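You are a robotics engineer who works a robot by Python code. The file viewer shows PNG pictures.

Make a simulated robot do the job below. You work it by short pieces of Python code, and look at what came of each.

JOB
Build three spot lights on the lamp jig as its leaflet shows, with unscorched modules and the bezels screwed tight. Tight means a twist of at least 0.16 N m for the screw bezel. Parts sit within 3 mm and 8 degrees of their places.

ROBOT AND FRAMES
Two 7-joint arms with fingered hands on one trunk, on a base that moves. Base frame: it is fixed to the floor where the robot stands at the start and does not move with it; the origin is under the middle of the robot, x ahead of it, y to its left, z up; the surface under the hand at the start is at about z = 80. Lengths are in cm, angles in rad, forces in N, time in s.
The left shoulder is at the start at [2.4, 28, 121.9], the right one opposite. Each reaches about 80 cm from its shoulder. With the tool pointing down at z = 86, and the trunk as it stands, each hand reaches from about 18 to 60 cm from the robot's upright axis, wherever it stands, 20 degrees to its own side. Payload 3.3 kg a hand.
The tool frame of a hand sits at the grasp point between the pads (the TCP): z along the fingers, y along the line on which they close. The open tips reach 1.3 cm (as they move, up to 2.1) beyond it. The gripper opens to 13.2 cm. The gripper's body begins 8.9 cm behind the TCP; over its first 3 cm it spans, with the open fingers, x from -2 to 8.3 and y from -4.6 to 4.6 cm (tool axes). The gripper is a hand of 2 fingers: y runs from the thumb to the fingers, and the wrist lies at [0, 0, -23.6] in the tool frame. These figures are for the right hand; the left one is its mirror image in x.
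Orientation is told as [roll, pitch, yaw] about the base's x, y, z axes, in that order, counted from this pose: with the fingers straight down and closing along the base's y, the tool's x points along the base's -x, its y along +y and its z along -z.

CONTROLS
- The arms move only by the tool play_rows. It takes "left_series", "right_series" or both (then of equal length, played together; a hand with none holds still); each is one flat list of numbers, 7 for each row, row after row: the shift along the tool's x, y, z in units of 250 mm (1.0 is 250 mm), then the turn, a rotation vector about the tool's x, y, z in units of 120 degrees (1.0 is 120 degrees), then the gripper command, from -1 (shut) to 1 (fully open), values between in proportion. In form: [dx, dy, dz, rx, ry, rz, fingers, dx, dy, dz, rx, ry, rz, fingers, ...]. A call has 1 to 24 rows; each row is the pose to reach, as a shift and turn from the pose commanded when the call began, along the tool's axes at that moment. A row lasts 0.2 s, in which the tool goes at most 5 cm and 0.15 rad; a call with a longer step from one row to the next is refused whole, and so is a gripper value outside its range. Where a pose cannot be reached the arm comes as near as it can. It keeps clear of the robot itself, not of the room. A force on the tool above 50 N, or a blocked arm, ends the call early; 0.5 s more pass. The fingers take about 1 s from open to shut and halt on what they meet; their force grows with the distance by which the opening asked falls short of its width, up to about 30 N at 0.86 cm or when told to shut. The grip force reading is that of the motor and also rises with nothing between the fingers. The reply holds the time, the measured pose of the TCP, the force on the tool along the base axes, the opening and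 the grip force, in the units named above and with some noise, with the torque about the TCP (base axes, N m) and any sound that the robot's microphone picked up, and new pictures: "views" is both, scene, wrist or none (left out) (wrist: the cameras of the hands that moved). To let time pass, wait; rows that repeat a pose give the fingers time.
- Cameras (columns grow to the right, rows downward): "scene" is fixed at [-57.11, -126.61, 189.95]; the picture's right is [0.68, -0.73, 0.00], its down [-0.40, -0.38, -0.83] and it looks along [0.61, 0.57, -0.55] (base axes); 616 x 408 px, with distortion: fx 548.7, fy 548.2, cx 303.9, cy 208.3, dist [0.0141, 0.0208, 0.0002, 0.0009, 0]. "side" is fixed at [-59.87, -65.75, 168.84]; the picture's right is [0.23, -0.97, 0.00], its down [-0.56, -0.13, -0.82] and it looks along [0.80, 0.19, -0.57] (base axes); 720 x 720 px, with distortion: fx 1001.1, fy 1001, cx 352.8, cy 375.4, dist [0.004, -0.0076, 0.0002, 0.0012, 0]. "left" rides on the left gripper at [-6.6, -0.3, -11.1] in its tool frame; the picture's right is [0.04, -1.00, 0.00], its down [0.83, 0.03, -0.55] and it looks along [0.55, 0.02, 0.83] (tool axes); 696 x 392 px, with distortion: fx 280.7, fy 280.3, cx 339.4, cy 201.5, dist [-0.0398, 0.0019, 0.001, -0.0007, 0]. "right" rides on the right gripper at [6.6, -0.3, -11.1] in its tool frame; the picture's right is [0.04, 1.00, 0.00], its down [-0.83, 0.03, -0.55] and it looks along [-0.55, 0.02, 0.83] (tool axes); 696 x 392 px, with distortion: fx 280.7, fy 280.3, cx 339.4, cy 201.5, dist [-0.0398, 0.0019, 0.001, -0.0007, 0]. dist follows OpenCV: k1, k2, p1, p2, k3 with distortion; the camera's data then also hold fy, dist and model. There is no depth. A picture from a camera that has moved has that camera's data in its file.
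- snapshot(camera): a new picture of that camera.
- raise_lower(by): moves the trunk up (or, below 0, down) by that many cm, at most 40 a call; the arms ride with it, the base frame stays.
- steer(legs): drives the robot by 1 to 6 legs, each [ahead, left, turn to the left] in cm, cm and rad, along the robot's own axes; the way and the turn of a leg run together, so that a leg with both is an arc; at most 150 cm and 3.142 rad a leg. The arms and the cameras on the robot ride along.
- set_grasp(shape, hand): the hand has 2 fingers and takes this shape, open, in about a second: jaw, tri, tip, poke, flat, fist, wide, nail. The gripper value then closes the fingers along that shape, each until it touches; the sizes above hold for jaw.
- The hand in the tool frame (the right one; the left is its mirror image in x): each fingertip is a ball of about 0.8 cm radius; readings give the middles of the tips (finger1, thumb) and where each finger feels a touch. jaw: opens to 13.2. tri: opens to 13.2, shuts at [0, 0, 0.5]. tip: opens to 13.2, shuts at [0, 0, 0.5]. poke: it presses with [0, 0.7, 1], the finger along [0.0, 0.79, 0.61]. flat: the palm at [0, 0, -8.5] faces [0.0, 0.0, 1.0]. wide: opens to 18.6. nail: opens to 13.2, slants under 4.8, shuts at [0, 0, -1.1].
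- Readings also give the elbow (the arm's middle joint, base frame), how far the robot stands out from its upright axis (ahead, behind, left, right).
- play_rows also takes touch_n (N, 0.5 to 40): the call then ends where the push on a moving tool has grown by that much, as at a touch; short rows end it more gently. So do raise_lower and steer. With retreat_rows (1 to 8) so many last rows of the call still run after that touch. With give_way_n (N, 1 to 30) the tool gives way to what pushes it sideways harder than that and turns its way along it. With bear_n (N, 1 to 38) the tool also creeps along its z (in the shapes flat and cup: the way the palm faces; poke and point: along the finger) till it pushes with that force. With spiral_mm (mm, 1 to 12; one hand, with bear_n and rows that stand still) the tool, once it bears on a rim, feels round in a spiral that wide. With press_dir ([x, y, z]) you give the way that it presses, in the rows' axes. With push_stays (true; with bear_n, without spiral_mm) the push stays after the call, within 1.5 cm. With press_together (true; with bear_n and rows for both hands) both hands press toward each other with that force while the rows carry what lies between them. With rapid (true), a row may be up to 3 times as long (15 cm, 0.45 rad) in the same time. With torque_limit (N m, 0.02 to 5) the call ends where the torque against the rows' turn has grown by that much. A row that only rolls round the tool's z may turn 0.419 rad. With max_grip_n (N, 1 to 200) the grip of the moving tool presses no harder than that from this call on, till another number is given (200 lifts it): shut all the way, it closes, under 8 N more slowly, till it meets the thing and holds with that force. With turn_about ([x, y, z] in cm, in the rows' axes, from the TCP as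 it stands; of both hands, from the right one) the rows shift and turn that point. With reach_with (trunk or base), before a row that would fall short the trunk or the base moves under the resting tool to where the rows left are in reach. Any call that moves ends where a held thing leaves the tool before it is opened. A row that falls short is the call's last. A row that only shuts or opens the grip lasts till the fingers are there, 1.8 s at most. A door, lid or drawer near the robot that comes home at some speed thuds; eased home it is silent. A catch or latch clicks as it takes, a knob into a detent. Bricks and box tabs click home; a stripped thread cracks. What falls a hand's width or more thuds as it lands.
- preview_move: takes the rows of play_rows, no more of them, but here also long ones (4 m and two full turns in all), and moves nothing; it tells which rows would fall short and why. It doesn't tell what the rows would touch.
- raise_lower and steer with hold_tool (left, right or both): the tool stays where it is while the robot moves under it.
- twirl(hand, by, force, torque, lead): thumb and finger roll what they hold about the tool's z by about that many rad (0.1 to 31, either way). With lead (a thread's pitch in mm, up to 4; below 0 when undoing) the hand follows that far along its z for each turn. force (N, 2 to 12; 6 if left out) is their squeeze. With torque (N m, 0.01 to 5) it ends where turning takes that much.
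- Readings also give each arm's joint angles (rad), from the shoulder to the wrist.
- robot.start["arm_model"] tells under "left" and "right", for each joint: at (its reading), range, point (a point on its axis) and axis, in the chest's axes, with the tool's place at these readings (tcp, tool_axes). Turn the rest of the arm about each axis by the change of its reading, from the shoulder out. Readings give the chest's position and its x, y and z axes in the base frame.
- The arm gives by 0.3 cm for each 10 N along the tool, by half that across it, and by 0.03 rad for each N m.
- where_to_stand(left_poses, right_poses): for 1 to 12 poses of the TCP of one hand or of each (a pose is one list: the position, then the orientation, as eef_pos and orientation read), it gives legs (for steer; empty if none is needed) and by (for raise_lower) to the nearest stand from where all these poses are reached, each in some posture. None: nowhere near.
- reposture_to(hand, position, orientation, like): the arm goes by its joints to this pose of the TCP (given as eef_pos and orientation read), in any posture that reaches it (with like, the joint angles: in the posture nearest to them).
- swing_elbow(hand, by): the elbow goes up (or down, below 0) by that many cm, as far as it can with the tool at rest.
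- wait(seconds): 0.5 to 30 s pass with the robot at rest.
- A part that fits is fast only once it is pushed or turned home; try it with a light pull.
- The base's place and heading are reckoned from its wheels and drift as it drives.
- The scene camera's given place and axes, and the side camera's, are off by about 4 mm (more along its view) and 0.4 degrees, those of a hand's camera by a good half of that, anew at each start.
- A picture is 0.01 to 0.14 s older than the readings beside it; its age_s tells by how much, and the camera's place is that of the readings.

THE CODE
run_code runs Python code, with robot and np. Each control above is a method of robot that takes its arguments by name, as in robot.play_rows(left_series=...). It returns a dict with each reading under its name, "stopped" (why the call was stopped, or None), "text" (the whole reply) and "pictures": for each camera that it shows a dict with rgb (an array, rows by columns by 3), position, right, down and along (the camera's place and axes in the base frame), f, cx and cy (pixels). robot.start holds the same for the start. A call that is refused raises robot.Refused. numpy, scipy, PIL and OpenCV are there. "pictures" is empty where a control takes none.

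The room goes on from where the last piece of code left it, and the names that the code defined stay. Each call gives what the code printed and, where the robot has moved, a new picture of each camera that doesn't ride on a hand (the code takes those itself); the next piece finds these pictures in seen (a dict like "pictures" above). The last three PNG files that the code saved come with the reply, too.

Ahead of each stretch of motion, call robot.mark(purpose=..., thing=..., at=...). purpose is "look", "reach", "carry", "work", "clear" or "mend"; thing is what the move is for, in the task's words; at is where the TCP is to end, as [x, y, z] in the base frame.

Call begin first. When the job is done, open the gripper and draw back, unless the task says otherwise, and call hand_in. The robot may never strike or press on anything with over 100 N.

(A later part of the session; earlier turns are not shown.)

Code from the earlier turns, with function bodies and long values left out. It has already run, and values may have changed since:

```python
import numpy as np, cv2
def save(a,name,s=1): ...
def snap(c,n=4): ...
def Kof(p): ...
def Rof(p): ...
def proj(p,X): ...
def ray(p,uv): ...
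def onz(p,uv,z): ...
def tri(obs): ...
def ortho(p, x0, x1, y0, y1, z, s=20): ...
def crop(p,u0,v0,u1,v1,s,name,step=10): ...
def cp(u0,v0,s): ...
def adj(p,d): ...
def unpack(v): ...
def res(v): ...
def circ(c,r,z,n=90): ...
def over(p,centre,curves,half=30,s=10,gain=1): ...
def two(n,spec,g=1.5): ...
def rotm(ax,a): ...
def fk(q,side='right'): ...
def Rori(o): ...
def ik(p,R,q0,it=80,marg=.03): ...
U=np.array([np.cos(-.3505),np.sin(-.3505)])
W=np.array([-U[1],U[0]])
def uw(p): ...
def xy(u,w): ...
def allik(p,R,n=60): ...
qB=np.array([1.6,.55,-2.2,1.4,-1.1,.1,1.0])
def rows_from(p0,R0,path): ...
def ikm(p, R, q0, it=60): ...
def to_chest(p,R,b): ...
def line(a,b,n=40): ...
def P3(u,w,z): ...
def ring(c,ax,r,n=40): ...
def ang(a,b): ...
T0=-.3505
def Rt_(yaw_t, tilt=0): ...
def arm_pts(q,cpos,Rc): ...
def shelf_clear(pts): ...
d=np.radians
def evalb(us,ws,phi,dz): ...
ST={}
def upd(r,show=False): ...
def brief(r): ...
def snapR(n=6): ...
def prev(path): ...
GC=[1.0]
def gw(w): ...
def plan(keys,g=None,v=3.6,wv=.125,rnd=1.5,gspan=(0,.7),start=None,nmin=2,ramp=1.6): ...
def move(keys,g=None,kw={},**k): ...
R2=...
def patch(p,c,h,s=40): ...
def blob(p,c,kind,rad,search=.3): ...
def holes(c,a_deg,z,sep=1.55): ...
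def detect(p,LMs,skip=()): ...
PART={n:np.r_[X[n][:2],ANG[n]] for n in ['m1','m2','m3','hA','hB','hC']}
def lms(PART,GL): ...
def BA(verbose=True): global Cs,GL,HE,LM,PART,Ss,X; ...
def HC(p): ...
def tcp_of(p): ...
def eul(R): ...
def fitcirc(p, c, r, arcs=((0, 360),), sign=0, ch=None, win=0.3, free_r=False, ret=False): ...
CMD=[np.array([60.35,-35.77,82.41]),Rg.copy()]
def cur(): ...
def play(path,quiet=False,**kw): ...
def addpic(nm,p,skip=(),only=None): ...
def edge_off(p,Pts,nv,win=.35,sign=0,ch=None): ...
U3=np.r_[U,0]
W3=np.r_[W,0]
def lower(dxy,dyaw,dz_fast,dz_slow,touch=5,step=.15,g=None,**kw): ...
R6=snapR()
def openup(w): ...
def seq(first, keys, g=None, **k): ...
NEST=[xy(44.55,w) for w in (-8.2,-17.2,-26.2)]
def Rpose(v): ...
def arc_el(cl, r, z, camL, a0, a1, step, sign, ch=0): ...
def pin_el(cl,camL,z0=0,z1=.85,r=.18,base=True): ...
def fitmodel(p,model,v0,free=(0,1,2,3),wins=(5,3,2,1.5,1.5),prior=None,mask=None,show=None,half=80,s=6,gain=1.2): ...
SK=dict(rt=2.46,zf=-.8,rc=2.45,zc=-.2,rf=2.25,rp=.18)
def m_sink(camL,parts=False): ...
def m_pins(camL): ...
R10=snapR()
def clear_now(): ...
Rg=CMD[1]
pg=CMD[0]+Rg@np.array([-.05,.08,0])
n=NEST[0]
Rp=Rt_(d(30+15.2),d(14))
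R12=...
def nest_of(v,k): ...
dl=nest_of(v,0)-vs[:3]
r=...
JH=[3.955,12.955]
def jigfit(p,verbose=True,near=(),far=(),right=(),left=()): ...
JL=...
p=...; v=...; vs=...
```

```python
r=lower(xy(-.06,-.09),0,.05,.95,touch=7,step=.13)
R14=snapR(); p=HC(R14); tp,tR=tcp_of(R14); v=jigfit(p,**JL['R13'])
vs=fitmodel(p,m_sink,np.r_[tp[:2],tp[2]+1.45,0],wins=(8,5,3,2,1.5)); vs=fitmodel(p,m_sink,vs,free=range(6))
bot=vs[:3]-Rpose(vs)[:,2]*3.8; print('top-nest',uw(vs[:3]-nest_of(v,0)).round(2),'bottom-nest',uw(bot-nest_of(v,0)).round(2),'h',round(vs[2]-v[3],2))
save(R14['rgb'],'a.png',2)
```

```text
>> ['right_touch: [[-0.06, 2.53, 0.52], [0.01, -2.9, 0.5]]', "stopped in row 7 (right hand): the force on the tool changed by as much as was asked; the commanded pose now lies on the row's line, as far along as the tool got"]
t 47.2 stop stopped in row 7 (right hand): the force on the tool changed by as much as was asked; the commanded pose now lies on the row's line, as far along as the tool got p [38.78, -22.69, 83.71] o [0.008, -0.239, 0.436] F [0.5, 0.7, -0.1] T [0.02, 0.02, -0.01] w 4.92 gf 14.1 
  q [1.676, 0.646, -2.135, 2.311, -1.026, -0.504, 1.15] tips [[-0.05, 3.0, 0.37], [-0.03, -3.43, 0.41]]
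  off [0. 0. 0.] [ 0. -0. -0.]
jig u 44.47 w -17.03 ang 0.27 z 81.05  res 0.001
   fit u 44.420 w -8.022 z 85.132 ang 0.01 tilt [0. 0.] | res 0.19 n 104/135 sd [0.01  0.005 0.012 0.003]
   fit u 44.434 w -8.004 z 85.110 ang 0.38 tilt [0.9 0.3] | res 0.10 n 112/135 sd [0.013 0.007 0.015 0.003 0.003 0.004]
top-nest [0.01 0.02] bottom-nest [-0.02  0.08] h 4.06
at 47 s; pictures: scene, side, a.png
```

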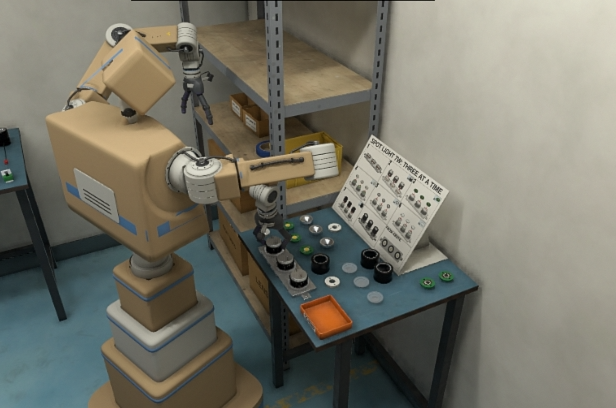

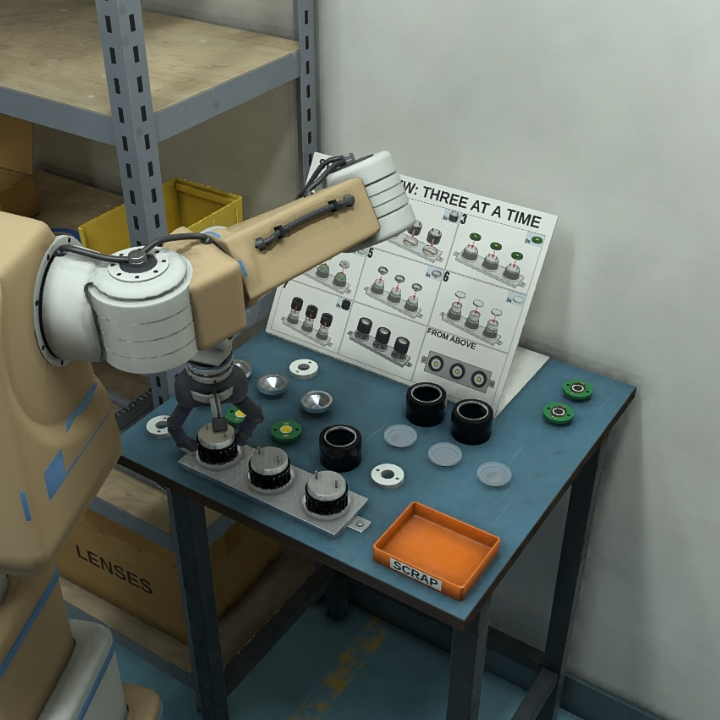

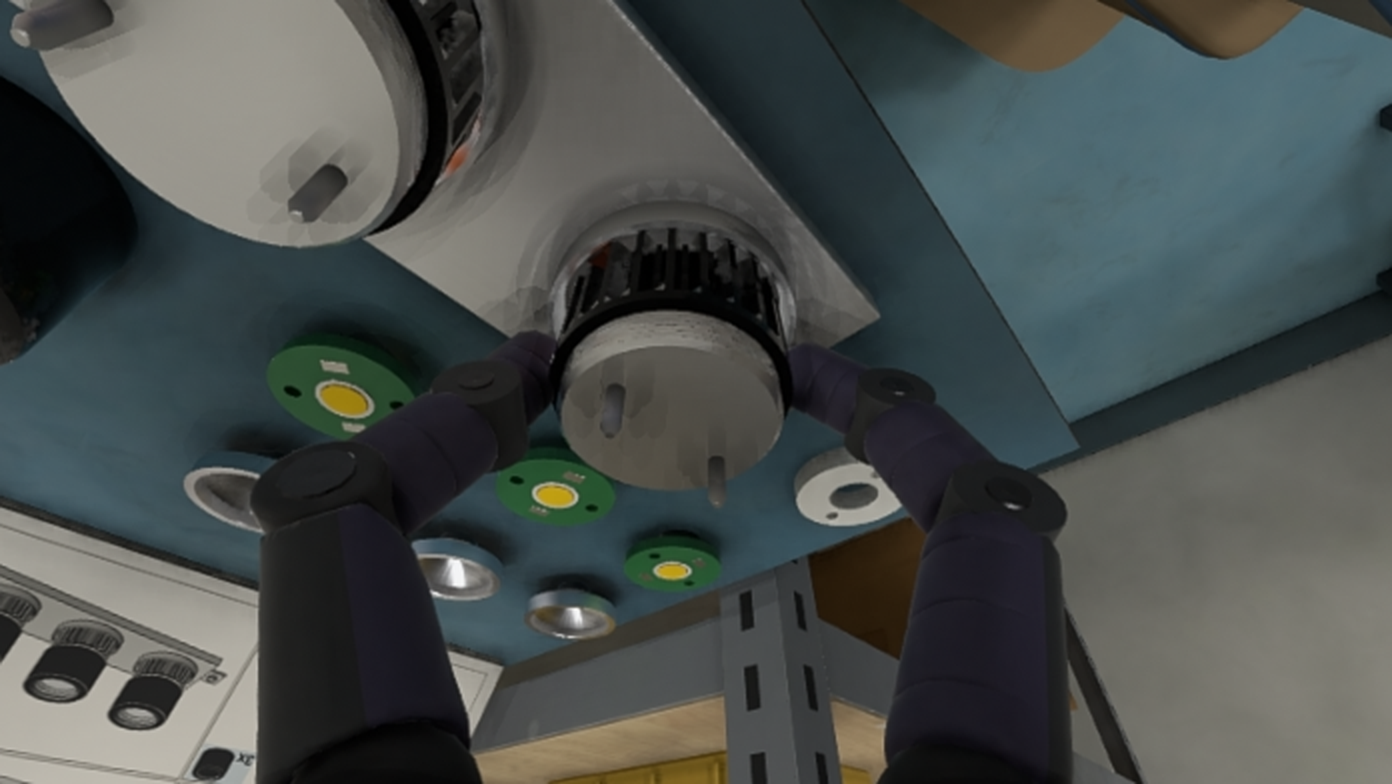

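```python
def bear(n,rows=5,dxy=(0,0),**kw):
    p0,R0_=cur(); dn=R0_.T@np.array([0,0,-1.])
    return play([(p0+np.r_[dxy,0],R0_,GC[0])]*rows,bear_n=n,press_dir=[float(v) for v in dn],**kw)
robot.mark(purpose='work',thing='heat sink',at=[38.75,-22.7,83.4])
r=bear(8,5,xy(-.04,-.04))
R15=snapR(); p=HC(R15); tp,tR=tcp_of(R15); v=jigfit(p,**JL['R13'])
vs=fitmodel(p,m_sink,np.r_[tp[:2],tp[2]+1.45,0],wins=(8,5,3,2,1.5)); vs=fitmodel(p,m_sink,vs,free=range(6))
bot=vs[:3]-Rpose(vs)[:,2]*3.8; print('top-nest',uw(vs[:3]-nest_of(v,0)).round(2),'bottom-nest',uw(bot-nest_of(v,0)).round(2),'h',round(vs[2]-v[3],2))
```

```text
>> ['right_mean force: [-0.53, -0.78, 5.11]', 'right_touch: [[0.01, 2.57, 0.43], [0.06, -2.87, 0.37]]']
t 48.3 stop None p [38.82, -22.78, 83.42] o [0.003, -0.241, 0.437] F [-0.1, -0.6, 6.8] T [-0.08, -0.07, 0.01] w 4.99 gf 14.4 
  q [1.663, 0.641, -2.136, 2.3, -1.023, -0.518, 1.147] tips [[-0.05, 3.0, 0.37], [-0.03, -3.43, 0.41]]
  off [0. 0. 0.] [-0.005 -0.002  0.001]
jig u 44.56 w -17.15 ang 0.22 z 81.05  res 0.001
   fit u 44.574 w -7.989 z 84.794 ang 0.59 tilt [0. 0.] | res 0.12 n 107/135 sd [0.009 0.005 0.01  0.003]
   fit u 44.546 w -8.017 z 84.836 ang 0.28 tilt [-0.5  0.5] | res 0.10 n 107/135 sd [0.013 0.006 0.014 0.003 0.003 0.003]
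top-nest [0.02 0.14] bottom-nest [-0.01  0.1 ] h 3.78
at 48 s; pictures: scene, side
```

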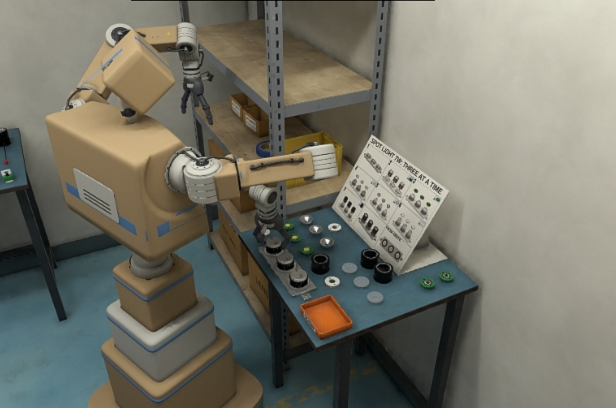

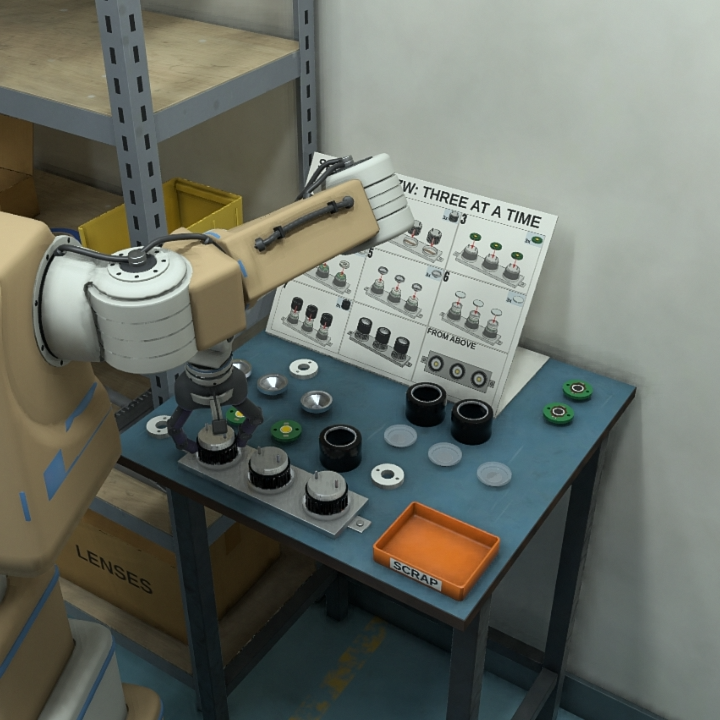

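```python
MD=dict(r=2.2,rh=.23,rl=.85,zl=.04,t=.5)
def m_mod(camL,side=80):
    E=arc_el((0,0),MD['r'],0,camL,-side,side,5,-1,2)
    for s in (1,-1): E+=arc_el((0,1.55*s),MD['rh'],0,camL,0,345,15,1,0)
    return E
def m_holes(camL):
    E=[]
    for s in (1,-1): E+=arc_el((0,1.55*s),MD['rh'],0,camL,0,345,15,1,0)
    return E
sh=[]
for P_,n in [(R6,'m2'),(R10,'m2'),(R12,'m3'),(R2,'m2'),(R15,'m2')]:
    p=HC(P_); v=fitmodel(p,m_holes,np.r_[PART[n][:2],81.3,d(PART[n][2])],wins=(4,2,1.5,1.2),prior={2:.15})
    for r_,z_,arcs,sg,ch in [(2.2,0,((-75,75),),-1,(-.3,1,-.7)),(2.2,0,((130,230),),-1,(0,1,0)),(2.2,-.5,((130,230),),-1,(-.3,1,-.7)),(.85,0,((0,360),),-1,(1,0,0))]:
        c_,rr_,e_=fitcirc(p,v[:3]+[0,0,z_],r_,arcs,sign=sg,free_r=r_<1 or arcs[0][0]<0,win=.25,ch=ch); print('        ',z_,uw(c_-v[:3]).round(3),round(rr_,3),round(e_,3))
    sh.append(over(p,v[:3],[circ(v,2.2,v[2],50),circ(v,2.2,v[2]-.5,50),circ(v,1.4,80,50)],45,7,1.5))
save(np.hstack(sh[:4]),'a.png')
cv=[line(P3(u,w,80),P3(u,w,100),60) for u,w in [(53,9),(57.3,9),(53,13.3)]]+[line(P3(57,9,84),P3(90,9,84)),line(P3(38,7.5,80),P3(90,7.5,80))]
save(np.hstack([over(HC(R15),P3(55,9,86),cv,110,4,1.5),over(HC(R2),P3(55,9,86),cv,110,4,1.5)]),'b.png')
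```

```text
fit u 53.340 w -5.089 z 81.330 ang 11.41 tilt [0. 0.] | res 0.10 n 48/48 sd [0.107 0.074 0.066 0.006]
         0 [-0.011  0.014] 2.181 0.022
         0 [0.011 0.003] 2.2 0.01
         -0.5 [-0.02   0.012] 2.2 0.018
         0 [0.037 0.065] 0.856 0.01
   fit u 53.315 w -5.074 z 81.332 ang 11.51 tilt [0. 0.] | res 0.12 n 48/48 sd [0.075 0.01  0.044 0.006]
         0 [ 0.005 -0.007] 2.188 0.02
         0 [ 0.007 -0.006] 2.2 0.005
         -0.5 [ 0.013 -0.018] 2.2 0.015
         0 [0.061 0.017] 0.858 0.01
   fit u 54.099 w -12.432 z 81.300 ang 35.18 tilt [0. 0.] | res 0.15 n 48/48 sd [0.061 0.013 0.051 0.005]
         0 [ 0.122 -0.036] 2.082 0.02
         0 [-0.     0.003] 2.2 0.01
         -0.5 [0.018 0.003] 2.2 0.014
         0 [0.047 0.01 ] 0.858 0.009
   fit u 53.215 w -4.971 z 81.326 ang 11.48 tilt [0. 0.] | res 0.10 n 48/48 sd [0.01  0.041 0.091 0.004]
         0 [-0.001  0.01 ] 2.183 0.009
         0 [0.015 0.002] 2.2 0.001
         -0.5 [-0.017  0.099] 2.2 0.012
         0 [0.002 0.013] 0.85 0.001
   fit u 53.488 w -4.883 z 81.260 ang 11.74 tilt [0. 0.] | res 0.09 n 48/48 sd [0.084 0.019 0.053 0.006]
         0 [-0.001 -0.017] 2.193 0.026
         0 [-0.01   0.006] 2.2 0.01
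         -0.5 [ 0.108 -0.073] 2.2 0.029
         0 [0.043 0.027] 0.867 0.01
at 48 s; pictures: b.png
```

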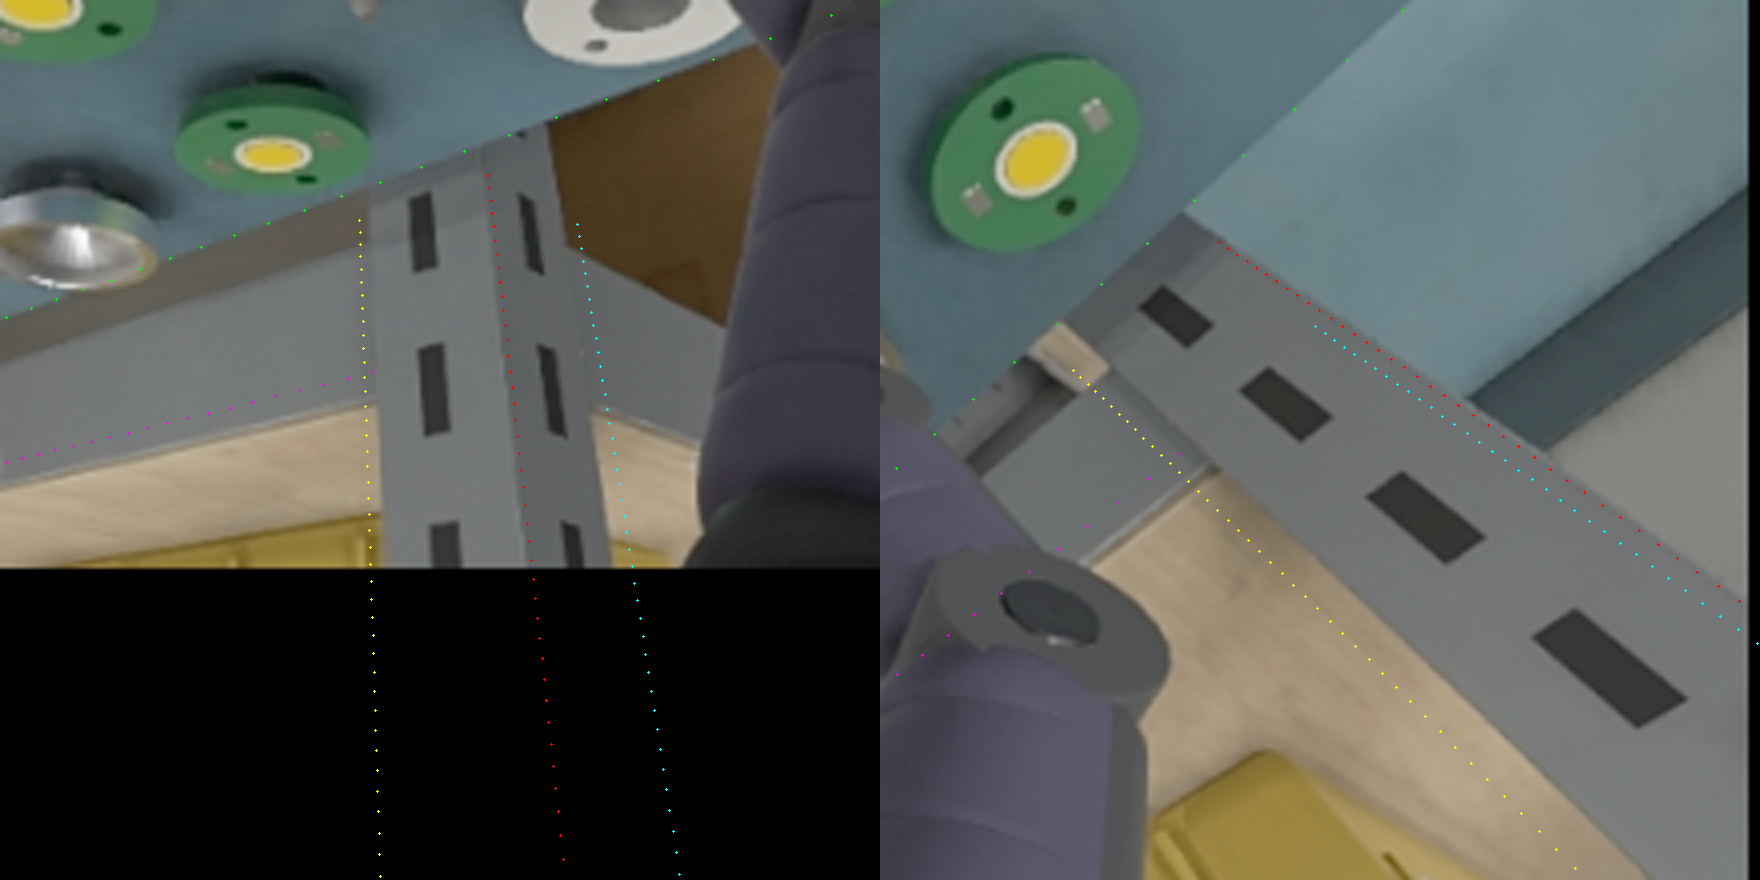

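```python
def shelf_clear(pts):
    u=pts[:,:2]@U; w=pts[:,:2]@W; z=pts[:,2]; best=99
    for (u0,u1,z0,z1) in [(52.8,56.9,0,200),(52.8,92,117.3,121.9),(52.8,92,79,84.7)]:
        dd=np.sqrt(np.maximum(0,np.maximum(u0-u,u-u1))**2+np.maximum(0,8.7-w)**2+np.maximum(0,np.maximum(z0-z,z-z1))**2)
        best=min(best,dd.min())
    return best
def fing_pts(p,R):
    return np.array(p)+np.array([[x,s*y,z] for x in (-1.3,1.3) for s in (1,-1) for y,z in [(4.7,.5),(5.5,-2),(6.7,-5.5),(5,-9)]])@R.T
def check(p,R,q=None):
    cpos=np.array(ST['chest position']); CHn=np.array(ST['chest axes']).T
    q,m=ikm(CHn.T@(np.array(p)-cpos),CHn.T@R,qB if q is None else q)
    return dict(m=round(float(m),2),arm=round(float(shelf_clear(arm_pts(q,cpos,CHn))),1),fing=round(float(shelf_clear(fing_pts(p,R))),1),j7=round(float(q[6]),2))
for yw in (30,45,60,77):
    for tl in (0,6):
        print(yw,tl,[check(np.r_[PART['m1'][:2],z],Rt_(d(yw),d(tl))) for z in (81.55,86)])
```

```text
30 0 [{'m': 0.4, 'arm': 2.1, 'fing': 0.8, 'j7': 1.01}, {'m': 0.38, 'arm': 2.0, 'fing': 0.8, 'j7': 1.07}]
30 6 [{'m': 0.44, 'arm': 3.1, 'fing': 1.1, 'j7': 1.09}, {'m': 0.41, 'arm': 3.0, 'fing': 1.1, 'j7': 1.15}]
45 0 [{'m': 0.42, 'arm': 2.1, 'fing': 2.2, 'j7': 0.76}, {'m': 0.39, 'arm': 2.0, 'fing': 2.2, 'j7': 0.82}]
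45 6 [{'m': 0.47, 'arm': 3.3, 'fing': 2.2, 'j7': 0.82}, {'m': 0.43, 'arm': 3.3, 'fing': 2.2, 'j7': 0.88}]
60 0 [{'m': 0.43, 'arm': 2.1, 'fing': 3.5, 'j7': 0.51}, {'m': 0.4, 'arm': 2.0, 'fing': 3.5, 'j7': 0.56}]
60 6 [{'m': 0.46, 'arm': 3.8, 'fing': 3.4, 'j7': 0.54}, {'m': 0.46, 'arm': 3.8, 'fing': 3.4, 'j7': 0.6}]
77 0 [{'m': 0.41, 'arm': 2.1, 'fing': 4.9, 'j7': 0.22}, {'m': 0.41, 'arm': 2.0, 'fing': 4.9, 'j7': 0.27}]
77 6 [{'m': 0.44, 'arm': 4.2, 'fing': 4.9, 'j7': 0.23}, {'m': 0.45, 'arm': 4.2, 'fing': 4.9, 'j7': 0.29}]
at 48 s; pictures: none, as the robot has not moved
```

```python
p0,R0_=cur()
robot.mark(purpose='clear',thing='heat sink',at=[float(p0[0]),float(p0[1]),88.])
r=play([(p0+[0,0,.05],R0_,gw(6.5))])
c=PART['m1'][:2]+xy(.1,0); Rg=Rt_(d(45),d(5)); tg=np.r_[c,81.12]-Rg[:,2]*.46
robot.mark(purpose='reach',thing='LED module',at=[float(v) for v in tg])
path=plan([((p0[0],p0[1],88.6),R0_),(np.r_[tg[:2]+xy(-.5,-.5),87.5],Rg),(tg+[0,0,2.5],Rg),(tg,Rg)],gw(6.0),rnd=1.,v=3.)
t=prev(path); print(t,len(path))
def m_mod(camL,side=62):
    E=arc_el((0,0),2.19,0,camL,-side,side,4,-1,2)+arc_el((0,0),2.2,0,camL,180-side,180+side,4,-1,0)
    return E+m_holes(camL)
def grasp_off(P_,c):
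    tp,tR=tcp_of(P_); return tR.T@(np.array(c)-(tp+tR[:,2]*.46))
if t.startswith('every'):
    r=play(path); print('clear',clear_now()); Ra=snapR(); save(Ra['rgb'],'a.png',2); sh=[]
    vm=fitmodel(HC(Ra),m_mod,np.r_[c,81.3,d(PART['m1'][2])],wins=(7,5,3,2,1.5),show=sh); save(sh[0],'b.png')
    print('module mid - finger line, tool axes',grasp_off(Ra,vm[:3]-[0,0,.2]).round(2))
```

```text
t 50.1 stop None p [38.75, -22.75, 83.09] o [0.005, -0.239, 0.436] F [0.3, -0.8, -0.8] T [-0.02, 0.0, -0.02] w 6.47 gf 0.0 
  q [1.655, 0.641, -2.136, 2.297, -1.019, -0.522, 1.141] tips [[0.01, 3.95, 0.5], [0.03, -4.19, 0.4]]
  off [-0.07  0.03 -0.38] [-0.003 -0.    -0.   ]
every row is in reach
right fingertips at the last pose, as now bent (base frame): [[50.1, -12.7, 80.7], [53.6, -20.2, 80.9]] 10
  >> ['right_touch: [[0.46, 3.75, 1.47], -]']
t 52.5 stop None p [51.78, -16.17, 81.44] o [-0.001, -0.093, 0.432] F [-0.6, -0.5, 3.8] T [0.14, 0.08, 0.04] w 6.02 gf 0.0 
  q [1.616, 0.248, -2.08, 1.431, -1.011, 0.021, 0.82] tips [[0.01, 3.75, 0.49], [-0.07, -3.9, 0.37]]
  off [-0.02  0.24 -0.14] [-0.001 -0.006 -0.003]
clear 3.2
   fit u 54.311 w 2.485 z 81.171 ang -12.59 tilt [0. 0.] | res 0.11 n 104/112 sd [0.009 0.005 0.014 0.004]
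module mid - finger line, tool axes [-0.08 -0.21 -0.08]
at 52 s; pictures: scene, side, a.png, b.png
```

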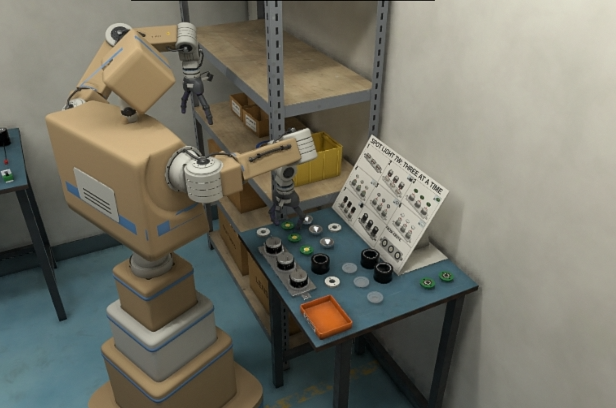

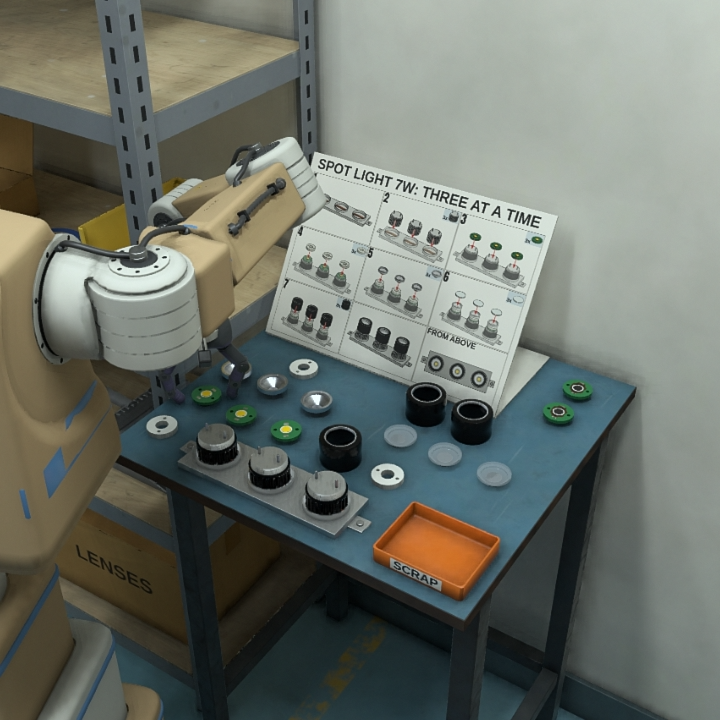

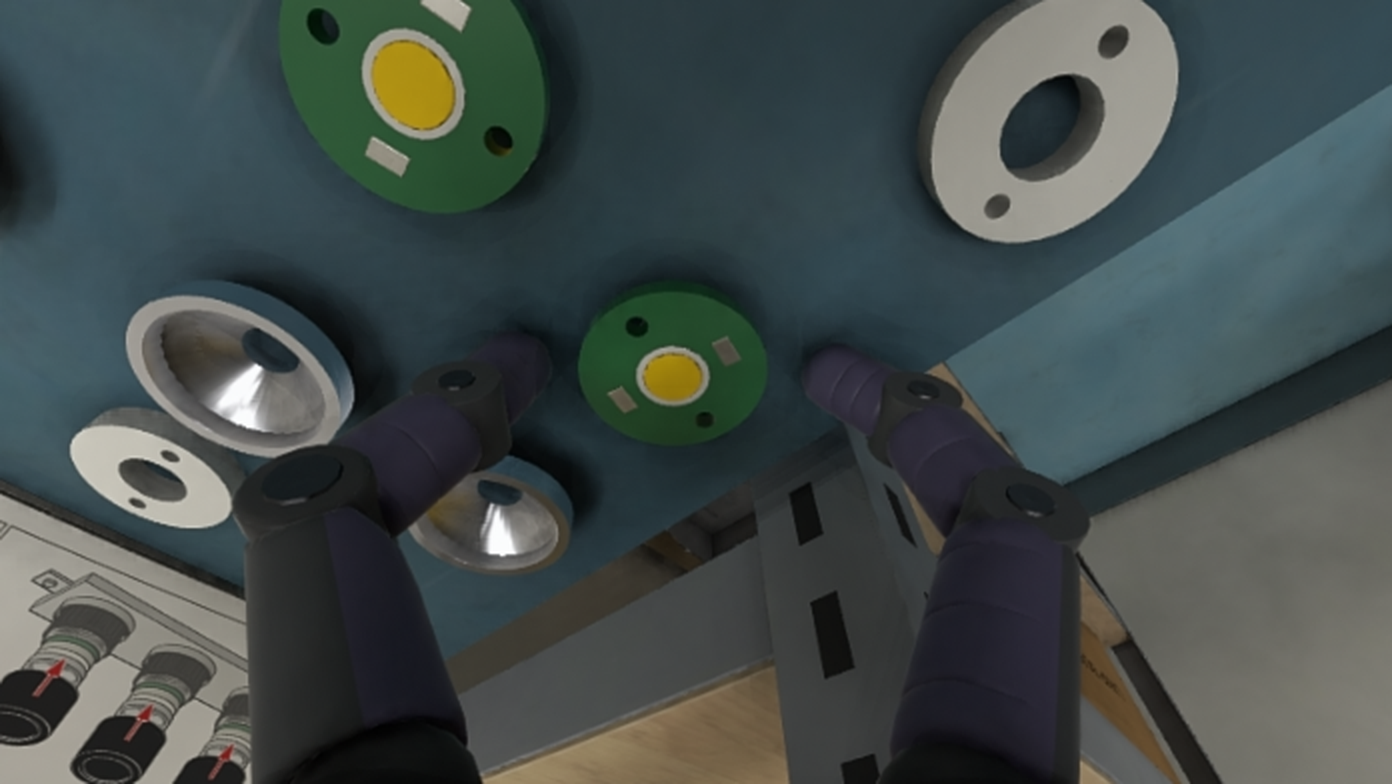

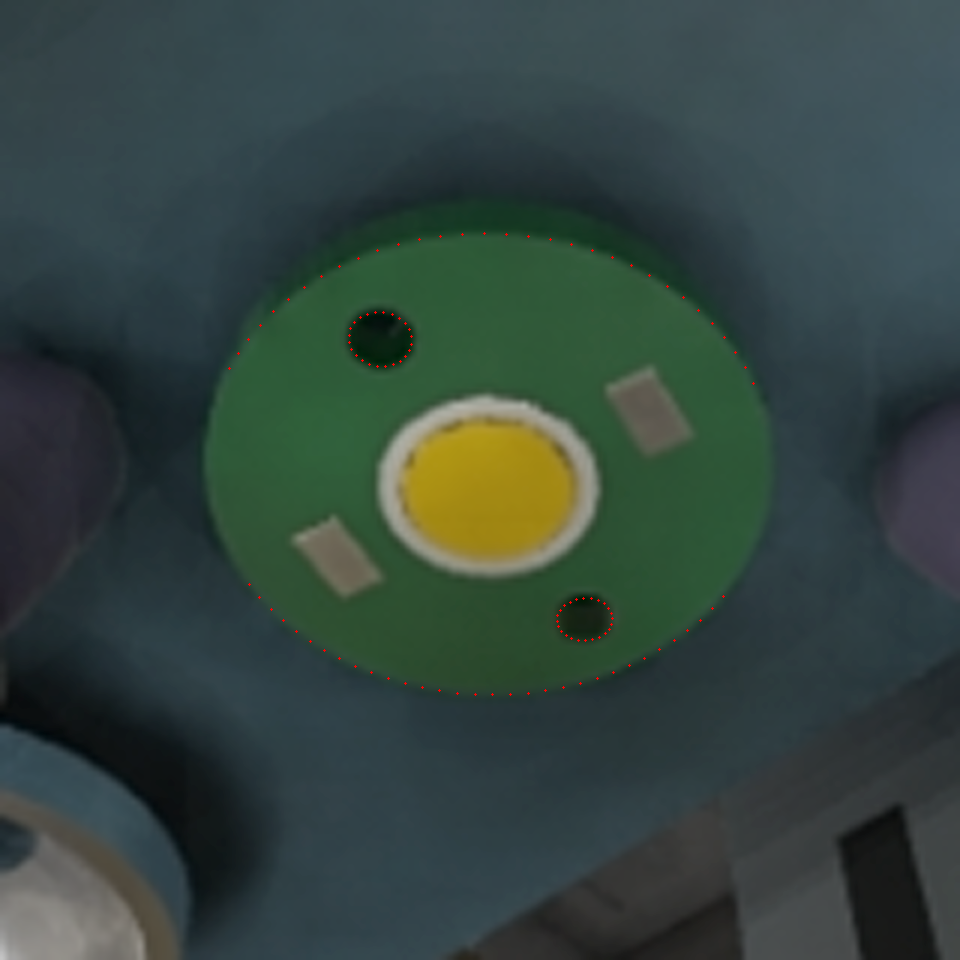

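```python
def sync(P_=None,wz=True):
    # take the commanded pose from the readings (free air only)
    m=np.array(ST['right_eef_pos'],float)
    if P_ is not None: m=(m+tcp_of(P_)[0])/2
    CMD[0]=m
Rg=CMD[1]; pg=CMD[0]+Rg@np.array([-.06,-.17,0]); pg[2]=CMD[0][2]+.36
r=play([(pg,Rg,gw(5.8)),(pg,Rg,gw(5.3)),(pg,Rg,-1)],max_grip_n=10)
Rb=snapR(); sh=[]; print(tcp_of(Rb)[0].round(2))
vm=fitmodel(HC(Rb),m_mod,np.r_[c,81.3,d(PART['m1'][2])],wins=(7,5,3,2,1.5)); vm=fitmodel(HC(Rb),m_mod,vm,free=range(6),show=sh,half=100,s=5); save(sh[0],'b.png')
print('module top - finger line, tool axes',grasp_off(Rb,vm[:3]).round(2))
```

```text
>> ['right_mean force: [0.04, 0.27, -0.01]', 'right_touch: [[0.11, 2.21, 0.52], [0.18, -2.12, 0.45]]']
t 55.2 stop None p [51.87, -16.36, 81.62] o [-0.002, -0.093, 0.43] F [0.2, -0.3, -1.1] T [-0.01, 0.01, 0.02] w 3.91 gf 10.1 
  q [1.621, 0.255, -2.079, 1.442, -1.014, 0.016, 0.824] tips [[0.02, 2.74, 0.52], [-0.03, -2.75, 0.55]]
  off [-0.06  0.18 -0.32] [-0.002 -0.006 -0.005]
[ 51.84 -16.33  81.57]
   fit u 54.281 w 2.439 z 81.372 ang -13.25 tilt [0. 0.] | res 0.11 n 99/112 sd [0.009 0.006 0.014 0.004]
   fit u 54.277 w 2.432 z 81.385 ang -13.21 tilt [-0.1  0. ] | res 0.11 n 105/112 sd [0.023 0.013 0.039 0.004 0.005 0.007]
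module top - finger line, tool axes [ 0.05 -0.01 -0.28]
at 55 s; pictures: scene, side, b.png
```

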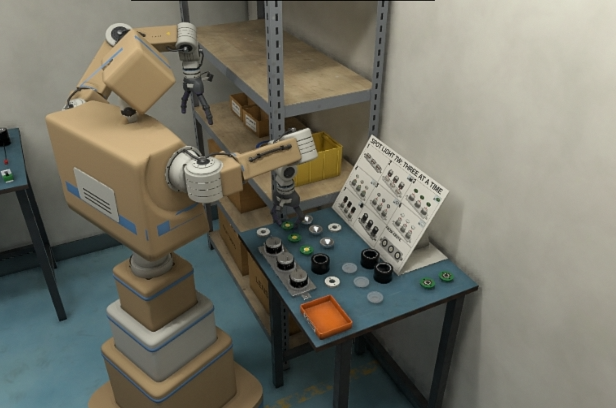

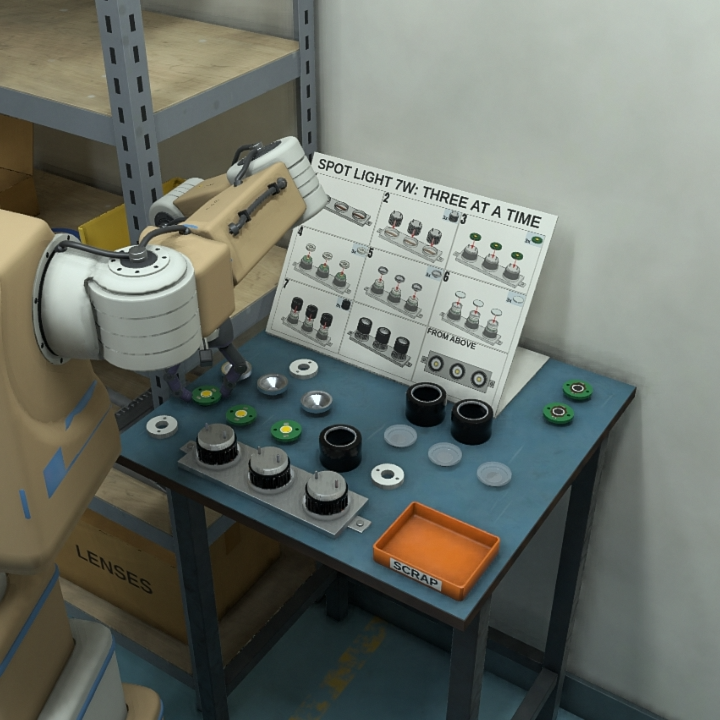

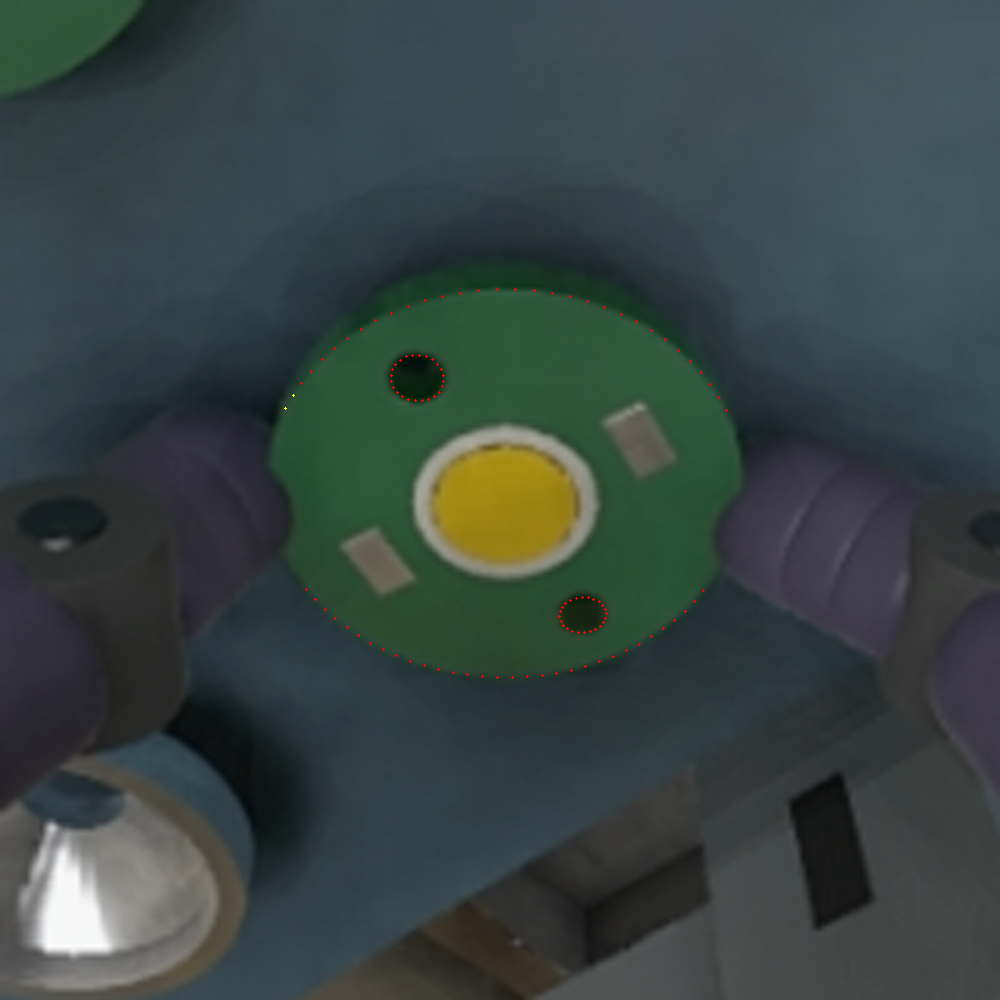

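```python
sync(Rb)
SINK=[np.r_[xy(44.52,-8.05),84.85,d(.4)],np.r_[xy(44.42,-17.17),84.85,d(.8)],np.r_[xy(44.53,-26.28),84.85,d(.3)]]
p0,Rg=cur(); dyaw=SINK[0][3]-vm[3]; Rp=rotm([0,0,1],dyaw)@Rg
fw=-Rp[:,0].copy(); fw[2]=0; fw/=np.linalg.norm(fw)
robot.mark(purpose='carry',thing='LED module',at=[float(SINK[0][0]),float(SINK[0][1]),85.6])
tg=np.r_[SINK[0][:2],87.7]+fw*3.
path=plan([(p0+[0,0,4.5],Rg),(tg+fw*2.5+[0,0,.2],Rp),(tg,Rp)],rnd=1.,v=3)
r=play(path); Rc_=snapR(); save(Rc_['rgb'],'a.png',2); p=HC(Rc_); tp,tR=tcp_of(Rc_); sh=[]
vm=fitmodel(p,m_mod,np.r_[tp+tR[:,2]*.18,SINK[0][3]],wins=(7,5,3,2,1.5)); vm6=fitmodel(p,m_mod,vm,free=range(6),show=sh)
def m_sink2(camL):
    return arc_el((0,0),SK['rt'],SK['zf'],camL,100,260,4,-1)+arc_el((0,0),2.315,0,camL,110,250,4,0)+pin_el((0,1.55),camL,r=SK['rp'])+pin_el((0,-1.55),camL,r=SK['rp'])
vs=fitmodel(p,m_sink2,SINK[0],wins=(5,3,2,1.5,1.5),show=sh); save(np.hstack(sh),'b.png')
```

```text
>> ['right_touch: [[0.13, 2.17, 0.52], [0.07, -2.08, 0.37]]']
t 57.0 stop None p [41.42, -21.24, 87.79] o [-0.007, -0.091, 0.667] F [0.4, 0.3, 0.6] T [-0.02, 0.04, 0.0] w 3.91 gf 9.9 
  q [1.82, 0.539, -2.053, 2.136, -1.11, -0.103, 0.922] tips [[0.02, 2.74, 0.52], [-0.03, -2.75, 0.55]]
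  off [ 0.02 -0.26  0.09] [-0.007 -0.004 -0.005]
   fit u 46.075 w -5.561 z 87.407 ang 0.86 tilt [0. 0.] | res 0.20 n 81/112 sd [0.01  0.01  0.018 0.004]
   fit u 46.047 w -5.610 z 87.496 ang 0.26 tilt [-1.1  0.1] | res 0.21 n 84/112 sd [0.025 0.021 0.049 0.005 0.007 0.008]
   fit u 44.379 w -7.922 z 84.744 ang 0.65 tilt [0. 0.] | res 0.20 n 94/143 sd [0.005 0.005 0.025 0.002]
at 57 s; pictures: scene, side, a.png, b.png
```

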